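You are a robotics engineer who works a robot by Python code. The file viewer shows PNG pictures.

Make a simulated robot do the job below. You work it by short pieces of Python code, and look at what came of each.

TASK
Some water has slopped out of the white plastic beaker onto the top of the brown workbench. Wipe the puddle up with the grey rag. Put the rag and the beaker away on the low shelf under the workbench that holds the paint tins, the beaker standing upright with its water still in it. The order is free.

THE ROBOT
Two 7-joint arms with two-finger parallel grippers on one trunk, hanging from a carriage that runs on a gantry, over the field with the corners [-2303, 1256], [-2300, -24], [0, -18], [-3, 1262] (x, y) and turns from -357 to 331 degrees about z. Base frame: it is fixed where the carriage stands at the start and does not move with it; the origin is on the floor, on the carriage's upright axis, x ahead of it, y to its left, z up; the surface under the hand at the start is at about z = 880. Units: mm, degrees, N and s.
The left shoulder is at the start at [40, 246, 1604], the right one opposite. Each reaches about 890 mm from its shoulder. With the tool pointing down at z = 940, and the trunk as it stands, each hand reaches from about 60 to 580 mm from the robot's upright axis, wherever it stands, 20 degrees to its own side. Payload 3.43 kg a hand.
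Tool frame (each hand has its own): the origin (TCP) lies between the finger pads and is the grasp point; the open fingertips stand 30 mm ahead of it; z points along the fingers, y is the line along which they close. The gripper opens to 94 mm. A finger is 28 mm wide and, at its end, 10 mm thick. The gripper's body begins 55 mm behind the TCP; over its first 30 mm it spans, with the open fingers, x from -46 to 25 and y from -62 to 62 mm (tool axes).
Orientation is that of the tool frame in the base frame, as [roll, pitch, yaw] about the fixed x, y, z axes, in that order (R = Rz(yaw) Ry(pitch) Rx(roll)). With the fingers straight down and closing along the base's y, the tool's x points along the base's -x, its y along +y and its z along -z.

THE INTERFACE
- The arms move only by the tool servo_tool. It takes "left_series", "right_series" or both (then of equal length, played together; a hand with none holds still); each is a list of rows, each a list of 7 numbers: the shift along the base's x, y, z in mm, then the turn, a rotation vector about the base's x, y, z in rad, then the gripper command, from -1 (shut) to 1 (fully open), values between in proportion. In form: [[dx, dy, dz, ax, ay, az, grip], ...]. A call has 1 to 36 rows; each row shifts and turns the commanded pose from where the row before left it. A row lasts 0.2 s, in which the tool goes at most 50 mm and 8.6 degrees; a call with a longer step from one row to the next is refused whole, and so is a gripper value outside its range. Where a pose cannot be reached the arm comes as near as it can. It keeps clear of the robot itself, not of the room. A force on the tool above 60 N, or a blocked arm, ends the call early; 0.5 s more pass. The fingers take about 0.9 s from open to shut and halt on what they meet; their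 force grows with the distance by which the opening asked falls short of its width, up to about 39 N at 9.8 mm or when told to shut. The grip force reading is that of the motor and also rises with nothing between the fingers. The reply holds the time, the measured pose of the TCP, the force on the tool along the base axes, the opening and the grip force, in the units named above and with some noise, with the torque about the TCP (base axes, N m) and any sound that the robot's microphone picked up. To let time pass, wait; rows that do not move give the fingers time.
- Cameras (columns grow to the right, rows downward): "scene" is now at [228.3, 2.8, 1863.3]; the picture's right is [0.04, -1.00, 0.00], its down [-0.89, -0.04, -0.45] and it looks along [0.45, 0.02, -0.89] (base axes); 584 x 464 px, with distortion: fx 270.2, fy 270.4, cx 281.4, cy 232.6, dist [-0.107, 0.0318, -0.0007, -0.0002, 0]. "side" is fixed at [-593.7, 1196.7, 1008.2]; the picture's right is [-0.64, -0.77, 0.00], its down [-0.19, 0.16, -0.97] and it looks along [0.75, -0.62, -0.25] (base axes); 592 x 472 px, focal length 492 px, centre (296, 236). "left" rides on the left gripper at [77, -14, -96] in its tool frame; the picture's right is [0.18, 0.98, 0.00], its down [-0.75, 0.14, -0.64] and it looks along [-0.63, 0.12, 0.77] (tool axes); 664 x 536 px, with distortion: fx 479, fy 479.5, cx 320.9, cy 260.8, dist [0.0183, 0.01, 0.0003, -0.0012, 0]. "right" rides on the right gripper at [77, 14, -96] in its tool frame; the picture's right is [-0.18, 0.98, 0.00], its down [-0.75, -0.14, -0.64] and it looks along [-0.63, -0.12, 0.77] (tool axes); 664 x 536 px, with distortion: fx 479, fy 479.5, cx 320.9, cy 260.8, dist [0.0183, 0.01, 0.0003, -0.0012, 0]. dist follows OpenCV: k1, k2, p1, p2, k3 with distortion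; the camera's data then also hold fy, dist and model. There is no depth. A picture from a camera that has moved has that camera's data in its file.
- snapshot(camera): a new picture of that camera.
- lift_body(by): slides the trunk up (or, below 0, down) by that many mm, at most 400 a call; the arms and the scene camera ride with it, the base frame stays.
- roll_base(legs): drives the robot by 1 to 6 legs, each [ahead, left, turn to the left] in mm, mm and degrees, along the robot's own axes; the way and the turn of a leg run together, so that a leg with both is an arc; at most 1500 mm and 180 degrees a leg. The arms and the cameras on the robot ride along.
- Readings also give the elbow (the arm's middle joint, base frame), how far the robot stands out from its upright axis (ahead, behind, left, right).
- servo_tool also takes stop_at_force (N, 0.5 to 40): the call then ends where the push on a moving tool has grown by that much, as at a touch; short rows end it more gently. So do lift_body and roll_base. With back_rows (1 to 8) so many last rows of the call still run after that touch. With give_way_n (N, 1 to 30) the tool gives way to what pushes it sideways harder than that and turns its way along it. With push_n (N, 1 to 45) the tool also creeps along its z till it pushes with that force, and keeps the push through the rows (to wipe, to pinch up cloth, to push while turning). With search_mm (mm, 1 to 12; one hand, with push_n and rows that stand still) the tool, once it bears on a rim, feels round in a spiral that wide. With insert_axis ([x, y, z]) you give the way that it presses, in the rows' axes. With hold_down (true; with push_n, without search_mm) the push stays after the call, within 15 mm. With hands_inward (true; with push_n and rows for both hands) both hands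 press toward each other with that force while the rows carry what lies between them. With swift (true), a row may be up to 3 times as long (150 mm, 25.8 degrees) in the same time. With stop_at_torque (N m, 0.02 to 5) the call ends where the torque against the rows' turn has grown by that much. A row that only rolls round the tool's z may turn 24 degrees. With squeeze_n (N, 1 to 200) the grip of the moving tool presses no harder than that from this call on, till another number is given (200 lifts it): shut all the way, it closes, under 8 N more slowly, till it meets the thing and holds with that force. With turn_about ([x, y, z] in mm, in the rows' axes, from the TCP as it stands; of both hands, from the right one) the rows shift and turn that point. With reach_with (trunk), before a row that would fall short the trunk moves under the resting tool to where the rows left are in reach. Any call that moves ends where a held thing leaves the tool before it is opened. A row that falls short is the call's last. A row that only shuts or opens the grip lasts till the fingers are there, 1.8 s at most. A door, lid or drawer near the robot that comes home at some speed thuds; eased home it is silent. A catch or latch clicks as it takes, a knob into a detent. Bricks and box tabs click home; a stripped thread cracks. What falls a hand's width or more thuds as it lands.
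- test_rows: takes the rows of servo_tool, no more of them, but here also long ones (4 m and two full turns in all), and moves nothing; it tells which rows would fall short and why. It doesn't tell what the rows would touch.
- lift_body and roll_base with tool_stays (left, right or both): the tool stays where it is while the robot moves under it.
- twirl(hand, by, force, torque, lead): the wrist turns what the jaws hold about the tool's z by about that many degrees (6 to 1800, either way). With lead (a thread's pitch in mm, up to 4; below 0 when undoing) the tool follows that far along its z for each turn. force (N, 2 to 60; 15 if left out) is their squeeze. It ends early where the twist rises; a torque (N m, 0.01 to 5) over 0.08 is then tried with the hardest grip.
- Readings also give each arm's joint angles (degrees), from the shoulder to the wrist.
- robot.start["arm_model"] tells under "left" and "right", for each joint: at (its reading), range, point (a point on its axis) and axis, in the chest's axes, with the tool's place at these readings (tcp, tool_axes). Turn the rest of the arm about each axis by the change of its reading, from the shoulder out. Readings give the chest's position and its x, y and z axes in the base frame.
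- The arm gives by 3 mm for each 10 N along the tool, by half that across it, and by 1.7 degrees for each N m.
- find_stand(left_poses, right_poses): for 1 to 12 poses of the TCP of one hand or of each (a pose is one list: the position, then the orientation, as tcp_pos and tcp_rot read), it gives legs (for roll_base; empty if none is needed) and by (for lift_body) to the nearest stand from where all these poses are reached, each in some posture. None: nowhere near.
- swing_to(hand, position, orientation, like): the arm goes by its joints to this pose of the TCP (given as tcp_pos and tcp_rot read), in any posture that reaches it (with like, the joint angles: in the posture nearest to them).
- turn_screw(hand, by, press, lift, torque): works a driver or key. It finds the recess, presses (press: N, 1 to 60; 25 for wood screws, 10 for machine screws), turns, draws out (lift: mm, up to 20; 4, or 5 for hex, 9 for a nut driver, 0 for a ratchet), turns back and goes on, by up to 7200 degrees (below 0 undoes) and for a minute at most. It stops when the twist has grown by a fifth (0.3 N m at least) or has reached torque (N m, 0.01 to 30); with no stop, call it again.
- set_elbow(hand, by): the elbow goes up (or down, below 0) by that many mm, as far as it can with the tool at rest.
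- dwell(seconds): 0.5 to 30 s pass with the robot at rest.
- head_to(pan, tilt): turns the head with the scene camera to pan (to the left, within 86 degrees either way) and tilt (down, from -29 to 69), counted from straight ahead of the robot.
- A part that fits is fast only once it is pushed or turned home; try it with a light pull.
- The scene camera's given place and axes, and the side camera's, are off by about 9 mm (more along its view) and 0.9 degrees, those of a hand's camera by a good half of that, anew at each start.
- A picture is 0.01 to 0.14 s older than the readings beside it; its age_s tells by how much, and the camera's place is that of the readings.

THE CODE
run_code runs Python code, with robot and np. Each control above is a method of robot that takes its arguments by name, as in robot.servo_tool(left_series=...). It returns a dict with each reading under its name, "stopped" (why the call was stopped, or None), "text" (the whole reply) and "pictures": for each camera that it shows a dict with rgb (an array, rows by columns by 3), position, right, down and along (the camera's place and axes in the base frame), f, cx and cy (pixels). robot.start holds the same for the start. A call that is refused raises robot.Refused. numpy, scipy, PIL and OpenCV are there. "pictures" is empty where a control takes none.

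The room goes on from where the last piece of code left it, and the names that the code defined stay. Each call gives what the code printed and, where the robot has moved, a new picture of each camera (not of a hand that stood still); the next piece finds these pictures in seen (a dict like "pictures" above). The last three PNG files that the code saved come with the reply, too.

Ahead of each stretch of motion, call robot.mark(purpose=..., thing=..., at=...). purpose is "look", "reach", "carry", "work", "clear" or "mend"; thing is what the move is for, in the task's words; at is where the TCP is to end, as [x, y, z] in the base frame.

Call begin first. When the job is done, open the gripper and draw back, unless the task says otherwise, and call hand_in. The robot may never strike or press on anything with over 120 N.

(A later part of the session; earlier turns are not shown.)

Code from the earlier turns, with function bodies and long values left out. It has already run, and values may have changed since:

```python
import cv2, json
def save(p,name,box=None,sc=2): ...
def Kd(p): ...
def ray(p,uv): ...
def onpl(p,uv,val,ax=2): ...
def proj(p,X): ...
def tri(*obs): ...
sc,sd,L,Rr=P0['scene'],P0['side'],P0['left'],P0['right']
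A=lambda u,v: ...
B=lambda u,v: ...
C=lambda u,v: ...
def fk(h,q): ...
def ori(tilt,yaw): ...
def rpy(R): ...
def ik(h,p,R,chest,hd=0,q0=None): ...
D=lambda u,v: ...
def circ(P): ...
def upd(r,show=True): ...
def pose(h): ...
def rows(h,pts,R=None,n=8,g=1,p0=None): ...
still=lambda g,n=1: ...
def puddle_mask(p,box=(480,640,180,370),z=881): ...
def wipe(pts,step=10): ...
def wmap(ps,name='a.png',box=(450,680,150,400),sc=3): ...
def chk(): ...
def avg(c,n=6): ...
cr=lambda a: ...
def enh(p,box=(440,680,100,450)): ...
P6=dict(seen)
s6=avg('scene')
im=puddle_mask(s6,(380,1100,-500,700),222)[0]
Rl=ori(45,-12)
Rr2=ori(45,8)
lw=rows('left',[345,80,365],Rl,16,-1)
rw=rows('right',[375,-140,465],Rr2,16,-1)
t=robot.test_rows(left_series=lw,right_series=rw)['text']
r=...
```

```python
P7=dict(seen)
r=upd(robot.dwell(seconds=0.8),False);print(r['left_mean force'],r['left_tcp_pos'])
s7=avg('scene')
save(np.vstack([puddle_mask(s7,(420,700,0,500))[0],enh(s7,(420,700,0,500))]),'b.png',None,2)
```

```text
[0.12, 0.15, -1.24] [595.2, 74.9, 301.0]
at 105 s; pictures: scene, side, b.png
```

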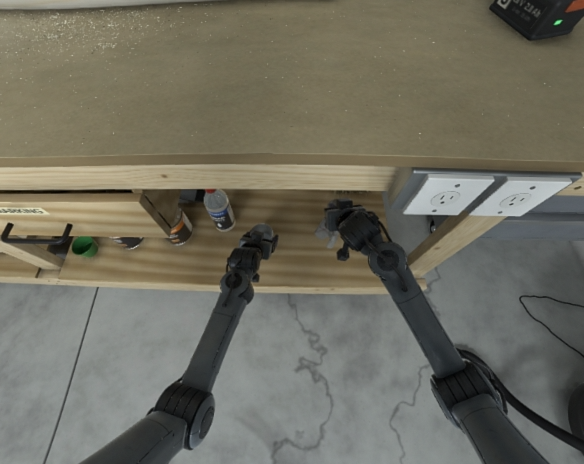

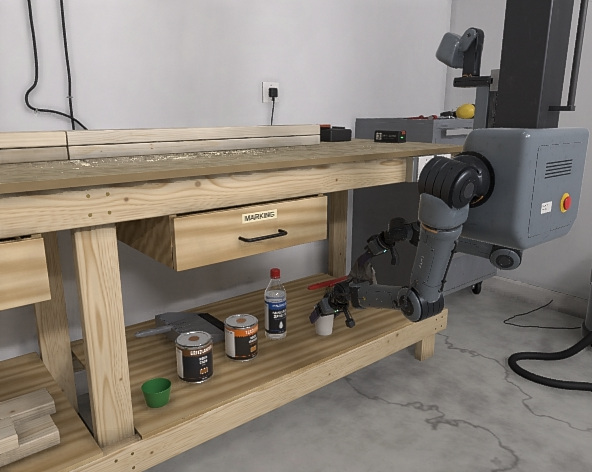

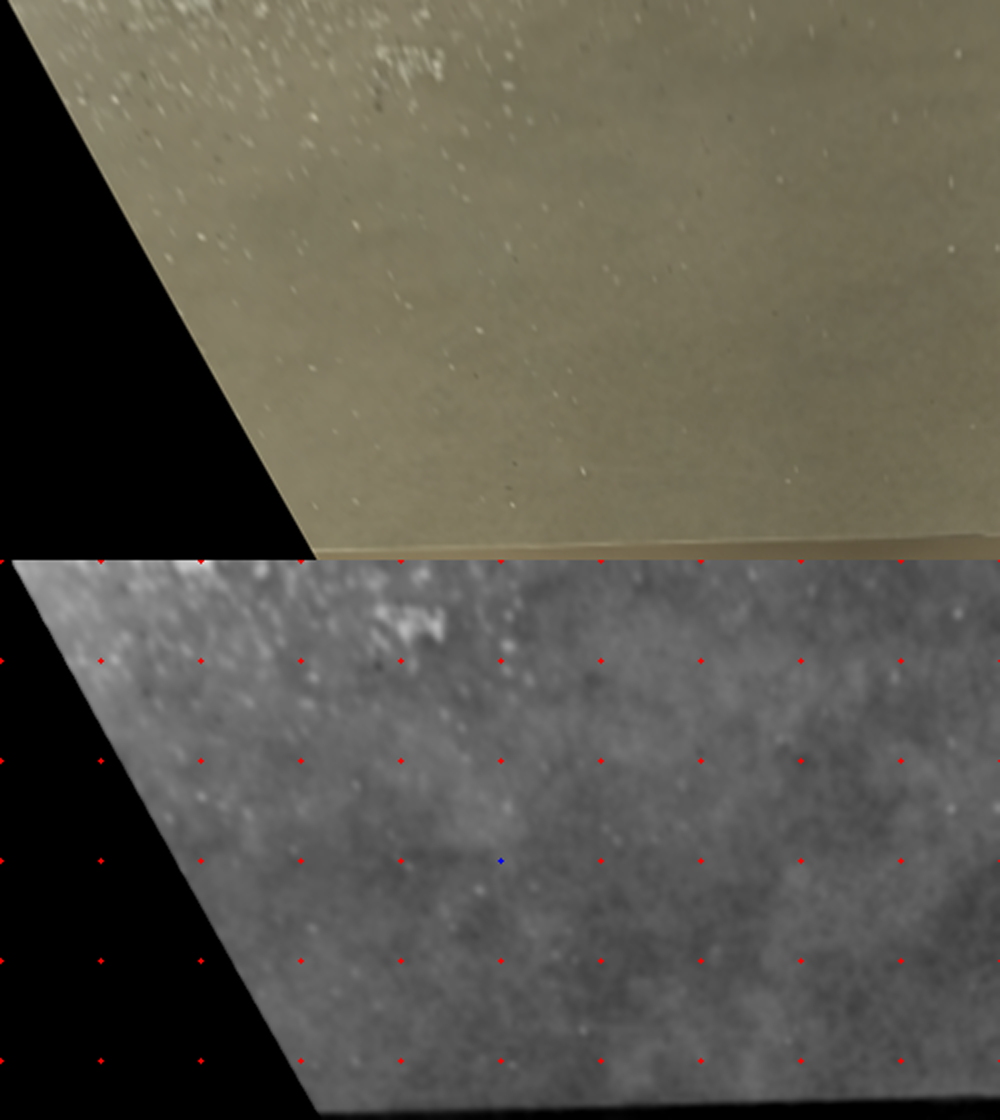

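```python
r=upd(robot.servo_tool(left_series=[[0,0,-0.6,0,0,0,-1]]*2+still(-1,4)),False);print(r['stopped'],r['left_mean force'],r['left_tcp_pos'])
```

```text
None [-0.69, 0.22, 2.06] [595.2, 74.8, 300.7]
at 106 s; pictures: scene, side
```

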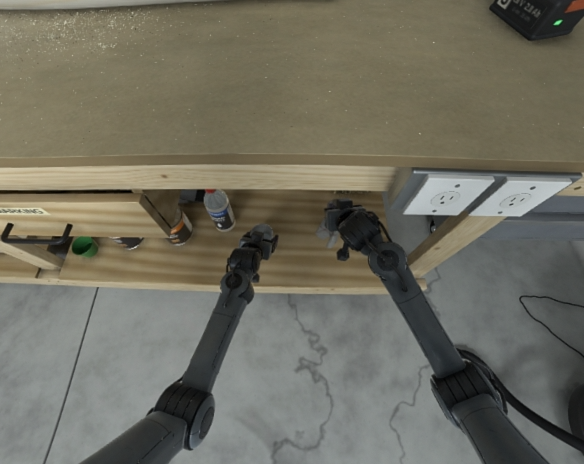

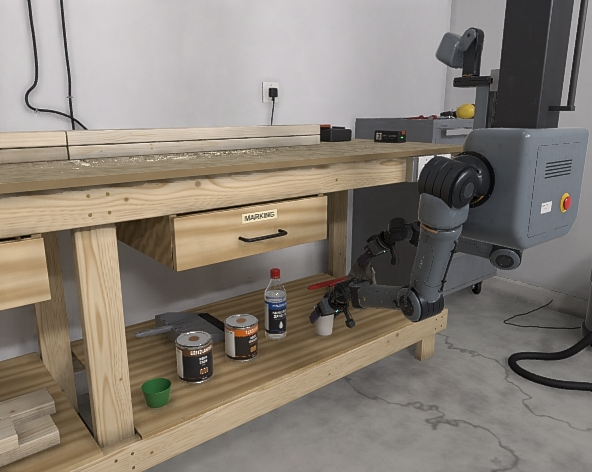

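```python
p,R=pose('left');out=p-135*R[:,2]
robot.mark(purpose='clear',thing='white plastic beaker',at=out.tolist())
r=upd(robot.servo_tool(left_series=still(1,1)),False);print(r['stopped'],r['left_gripper_width'])
assert r['left_gripper_width']>88
r=upd(robot.servo_tool(left_series=rows('left',out,None,8,1)),False);print(r['stopped'],r['left_tcp_pos'],r['left_wrist_force'])
rw=rows('right',[[680,-140,440],[690,-140,390],[650,-140,325],[625,-140,283]],Rr2,14,-1)
t=robot.test_rows(right_series=rw)['text'];print(t)
if 'every row' in t:
    robot.mark(purpose='carry',thing='grey rag',at=[625,-140,283])
    r=upd(robot.servo_tool(right_series=rw))
save(robot.snapshot(camera='side')['pictures']['side'],'a.png',(250,220,460,400),5)
save(robot.snapshot(camera='scene')['pictures']['scene'],'b.png',(180,170,440,310),4)
```

```text
None 94.0
None [502.4, 95.6, 395.7] [0.5, 0.3, 0.0]
every row is in reach
time_s: 113.9
left_tcp_pos: [502.7, 95.9, 396.0]
left_tcp_rot: [179.7, 44.8, 167.8]
left_wrist_force: [1.3, -1.0, -1.1]
left_ft_torque: [0.01, 0.0, -0.01]
left_gripper_width: 94.0
left_grasp_force: 0.0
left_joint angles: [-7.3, -5.3, -14.7, 103.8, 11.0, -52.4, -12.1]
left_elbow: [16.0, 196.2, 513.0]
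right_tcp_pos: [625.0, -139.3, 281.9]
right_tcp_rot: [-179.7, 45.1, -172.1]
right_wrist_force: [0.5, -0.8, 0.2]
right_ft_torque: [-0.01, 0.01, 0.01]
right_gripper_width: 6.3
right_grasp_force: 18.1
right_joint angles: [23.6, 9.6, -39.0, 57.5, 2.0, -31.6, 32.3]
right_elbow: [186.2, -293.7, 553.8]
right joints allow a turn about the tool's z of: [90.0, -310.0]
trunk travel left (down, up): [-5.0, 776.0]
robot x, y, heading: [-9.8, -6.3, -0.4]
stands out: [668.0, 94.0, 309.0, 365.0]
chest position: [-9.6, -10.1, 851.0]
chest axes: [[1.0, -0.0078, 0.0001], [0.0078, 1.0, 0.0], [-0.0001, 0.0, 1.0]]
head pan, tilt: [2.3, 63.4]
at 114 s; pictures: scene, right, left, side, a.png, b.png
```

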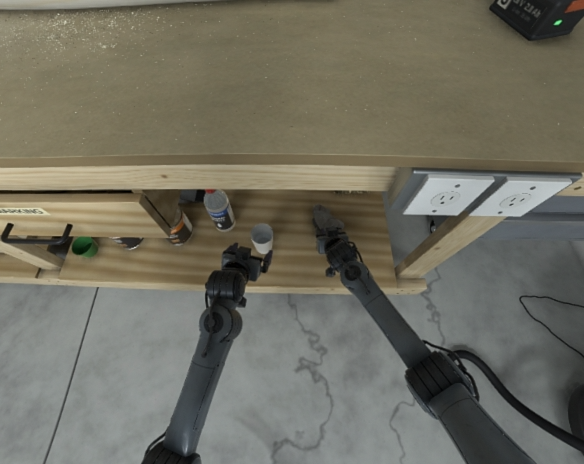

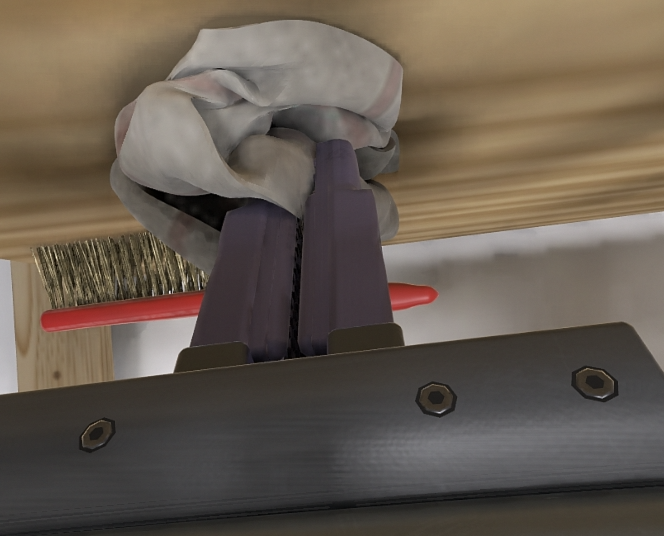

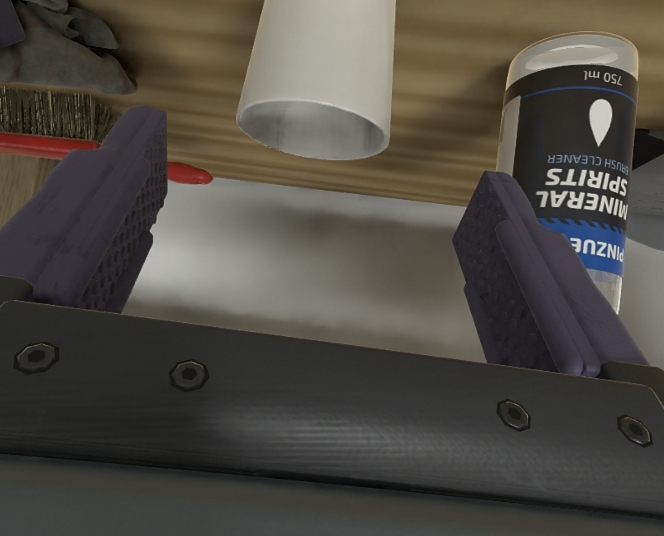

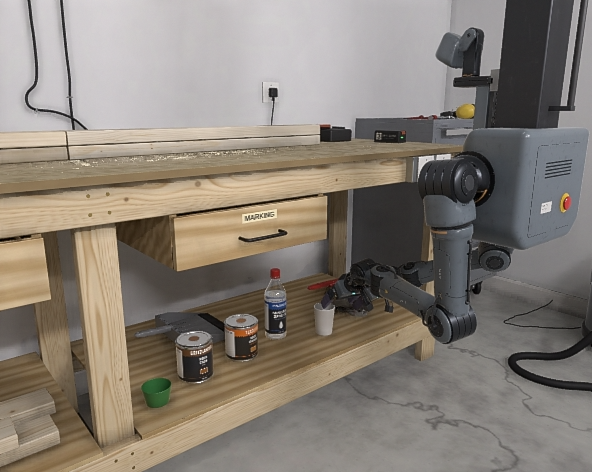

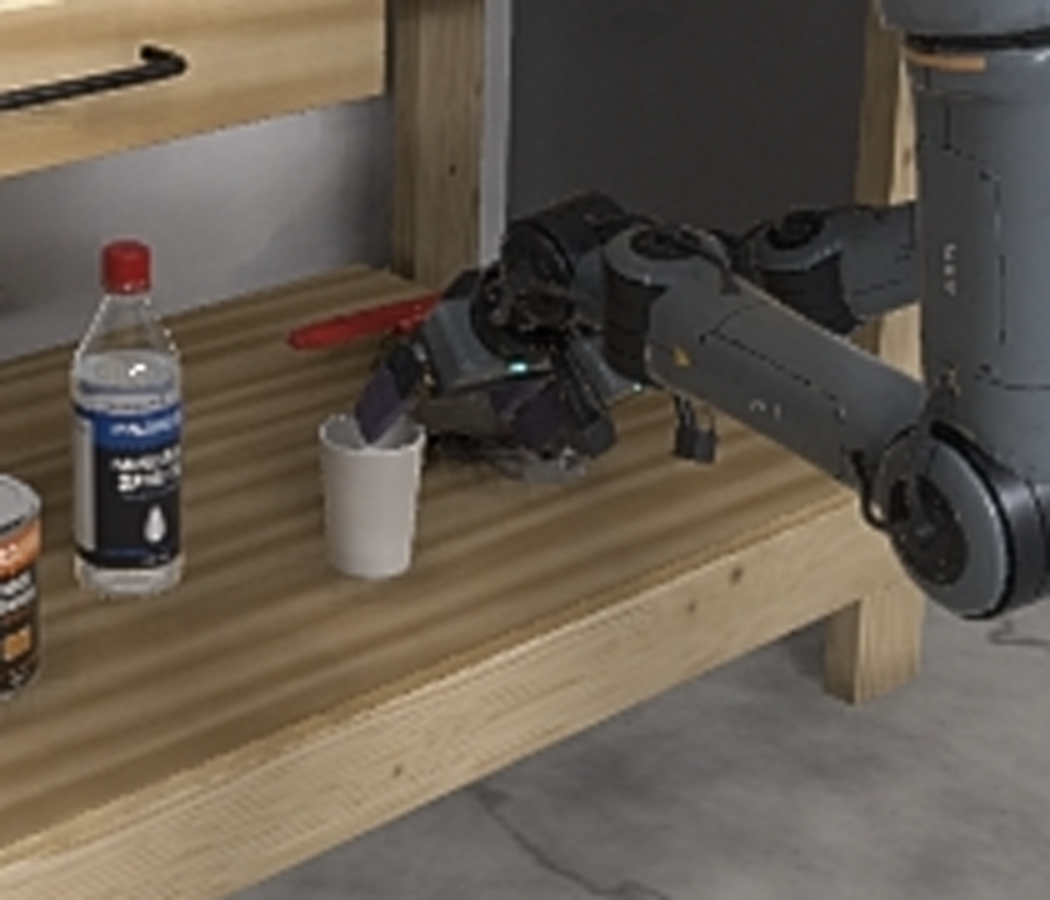

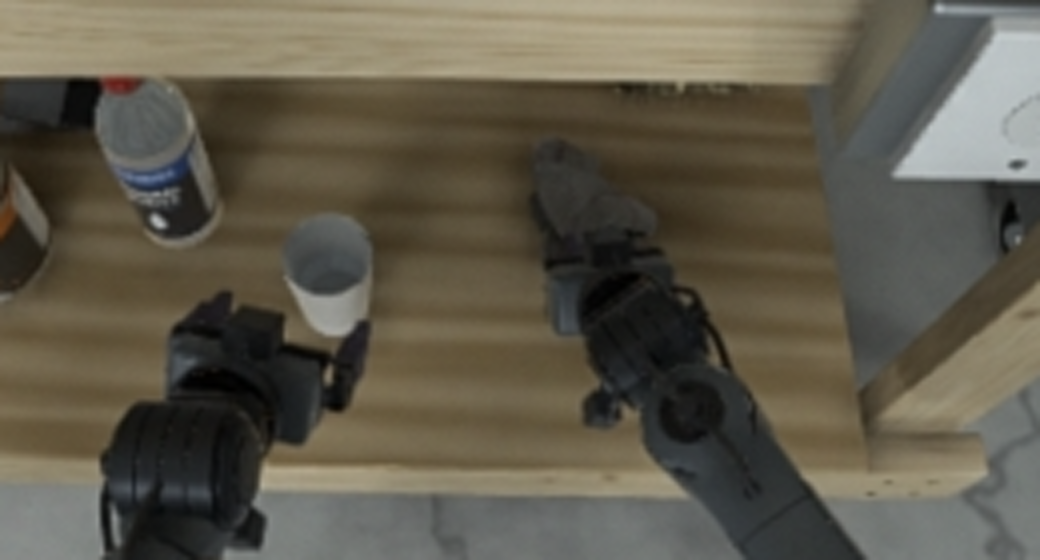

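```python
p,R=pose('right');out=p-165*R[:,2]
robot.mark(purpose='clear',thing='grey rag',at=out.tolist())
r=upd(robot.servo_tool(right_series=still(0.4,1)+rows('right',out,None,9,1)))
save(robot.snapshot(camera='scene')['pictures']['scene'],'b.png',(180,170,440,310),4)
```

```text
time_s: 116.9
left_tcp_pos: [502.3, 95.8, 395.9]
left_tcp_rot: [179.8, 44.7, 167.8]
left_wrist_force: [-0.1, -0.1, -0.4]
left_ft_torque: [0.0, -0.04, 0.01]
left_gripper_width: 94.0
left_grasp_force: 0.0
left_joint angles: [-7.3, -5.3, -14.7, 103.9, 11.0, -52.5, -12.1]
left_elbow: [16.0, 196.2, 513.0]
right_tcp_pos: [509.5, -154.7, 398.4]
right_tcp_rot: [-179.7, 45.1, -172.1]
right_wrist_force: [0.4, -0.2, 0.9]
right_ft_torque: [-0.02, -0.01, -0.01]
right_gripper_width: 93.7
right_grasp_force: 0.1
right_joint angles: [5.9, 25.7, -37.0, 104.4, 3.5, -55.3, 34.5]
right_elbow: [82.5, -386.8, 541.7]
right joints allow a turn about the tool's z of: [100.0, -320.0]
trunk travel left (down, up): [-5.0, 776.0]
robot x, y, heading: [-9.9, -6.3, -0.4]
stands out: [559.0, 94.0, 309.0, 456.0]
chest position: [-9.8, -10.2, 850.5]
chest axes: [[1.0, -0.0078, 0.0], [0.0078, 1.0, 0.0], [0.0001, 0.0, 1.0]]
head pan, tilt: [2.3, 63.4]
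at 117 s; pictures: scene, right, side, b.png
```

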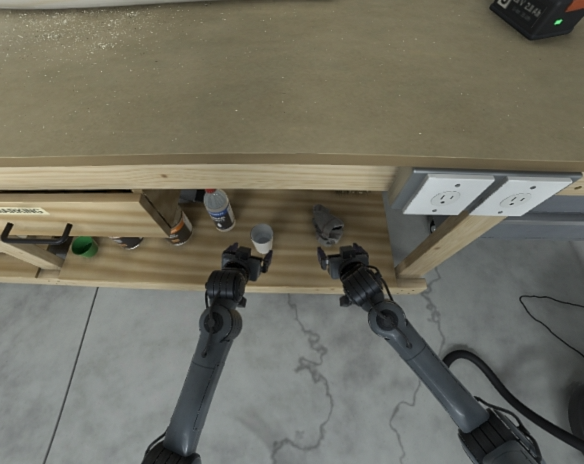

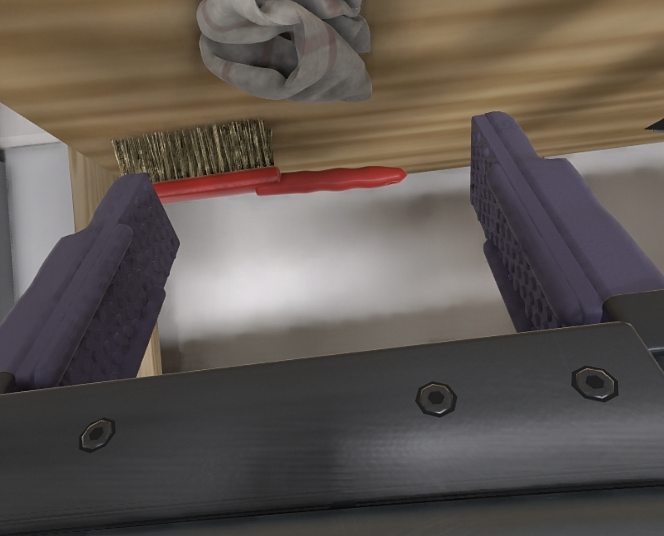

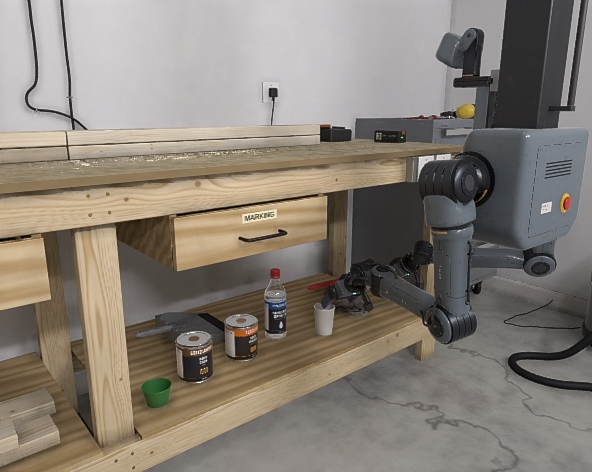

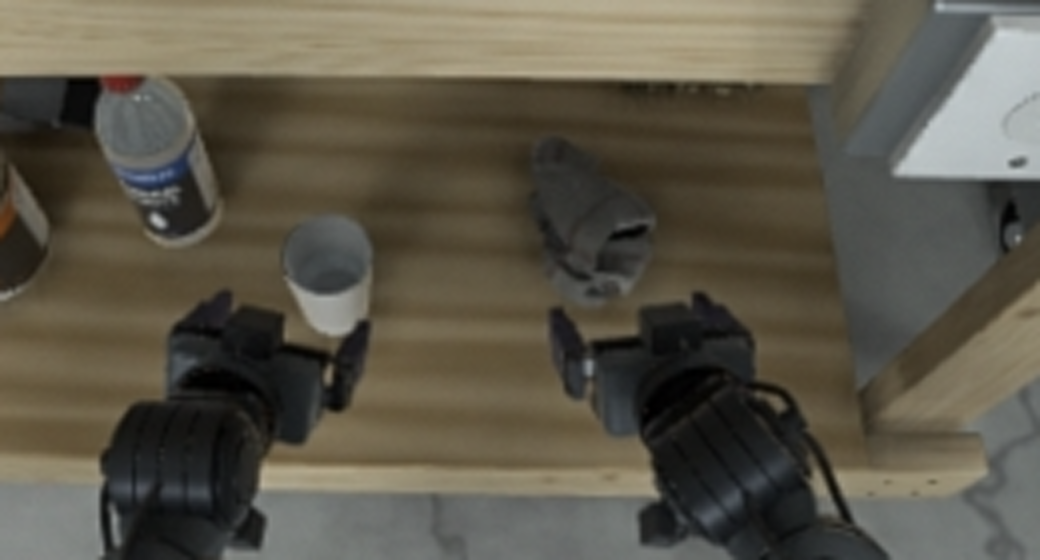

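```python
robot.mark(purpose='clear',thing='low shelf',at=[332,97,396])
r=upd(robot.roll_base(legs=[[-170,0,0]]),False);print(r['stopped'],r['left_tcp_pos'],r['right_tcp_pos'])
save(avg('scene'),'b.png',(60,0,460,310),3)
```

```text
None [327.8, 96.4, 395.1] [333.9, -154.3, 400.1]
at 119 s; pictures: scene, right, left, side, b.png
```

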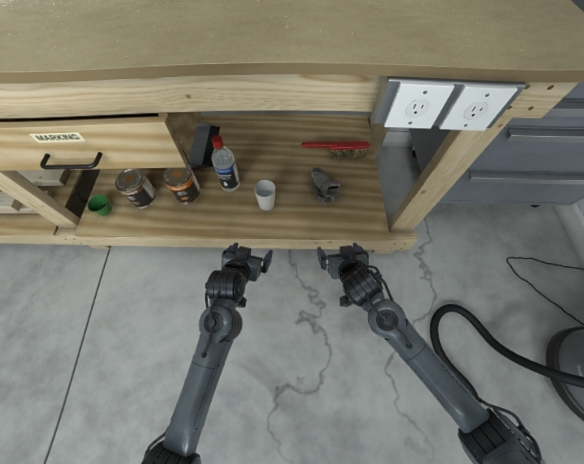

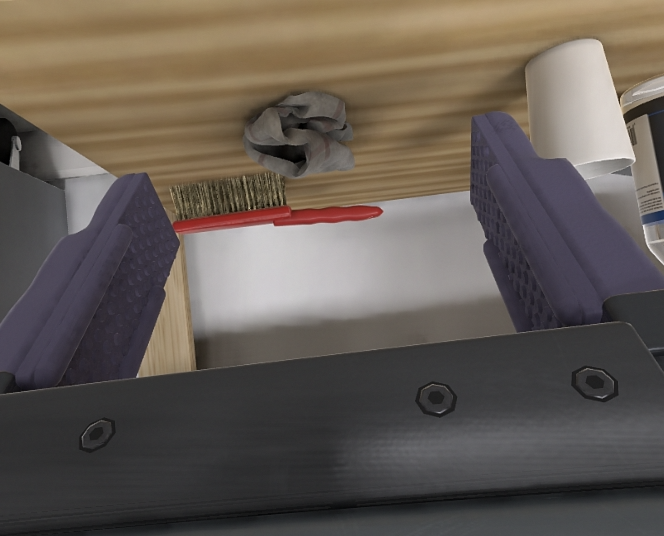

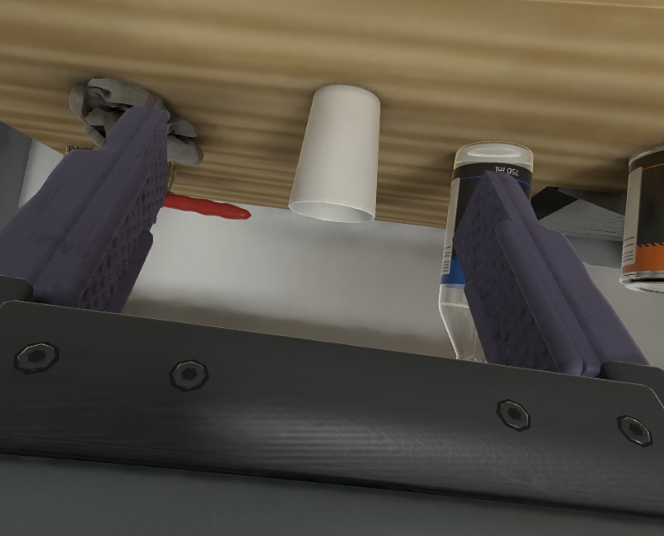

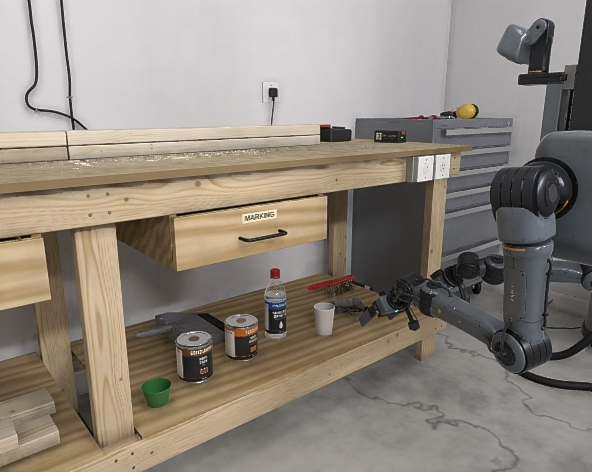

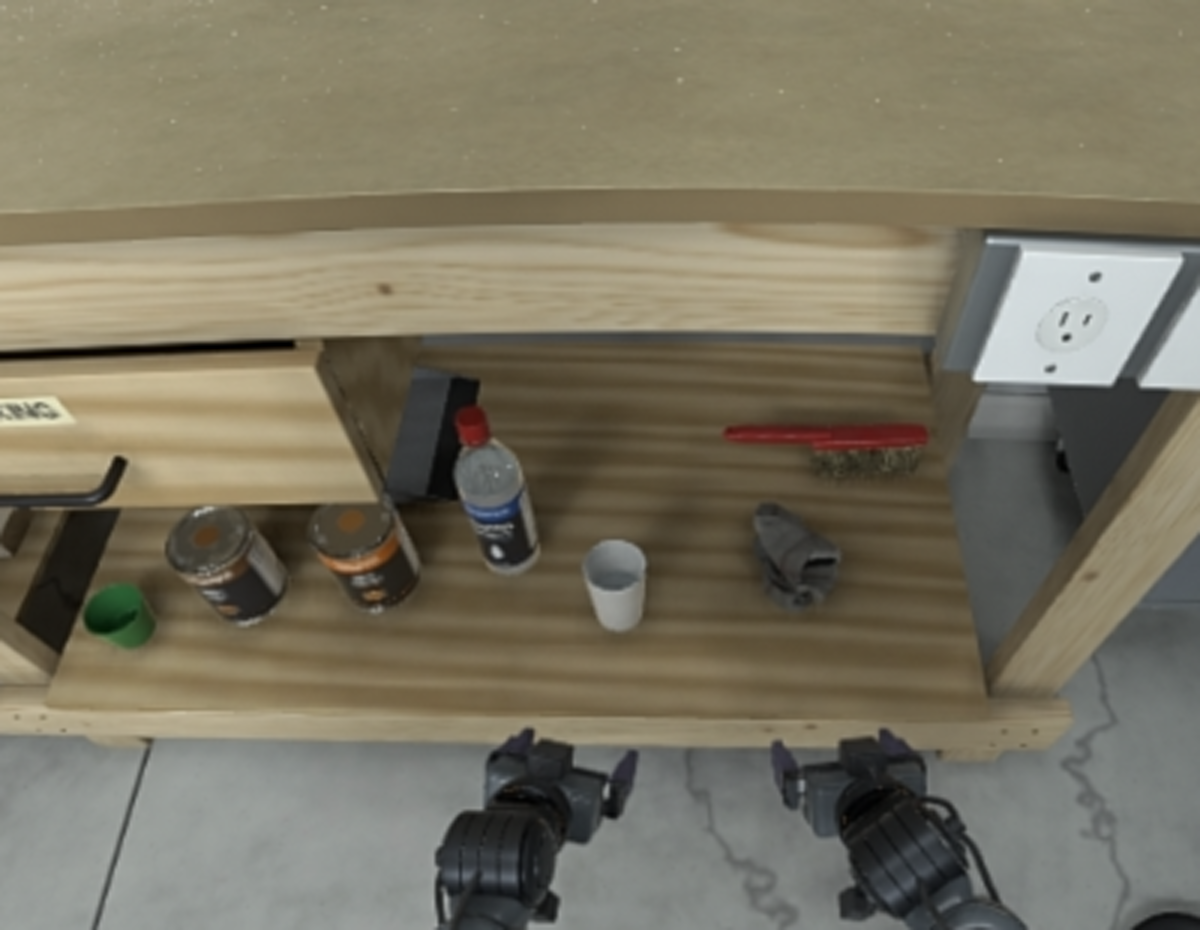

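Request:
hand_in()

```text
Handed in.
```

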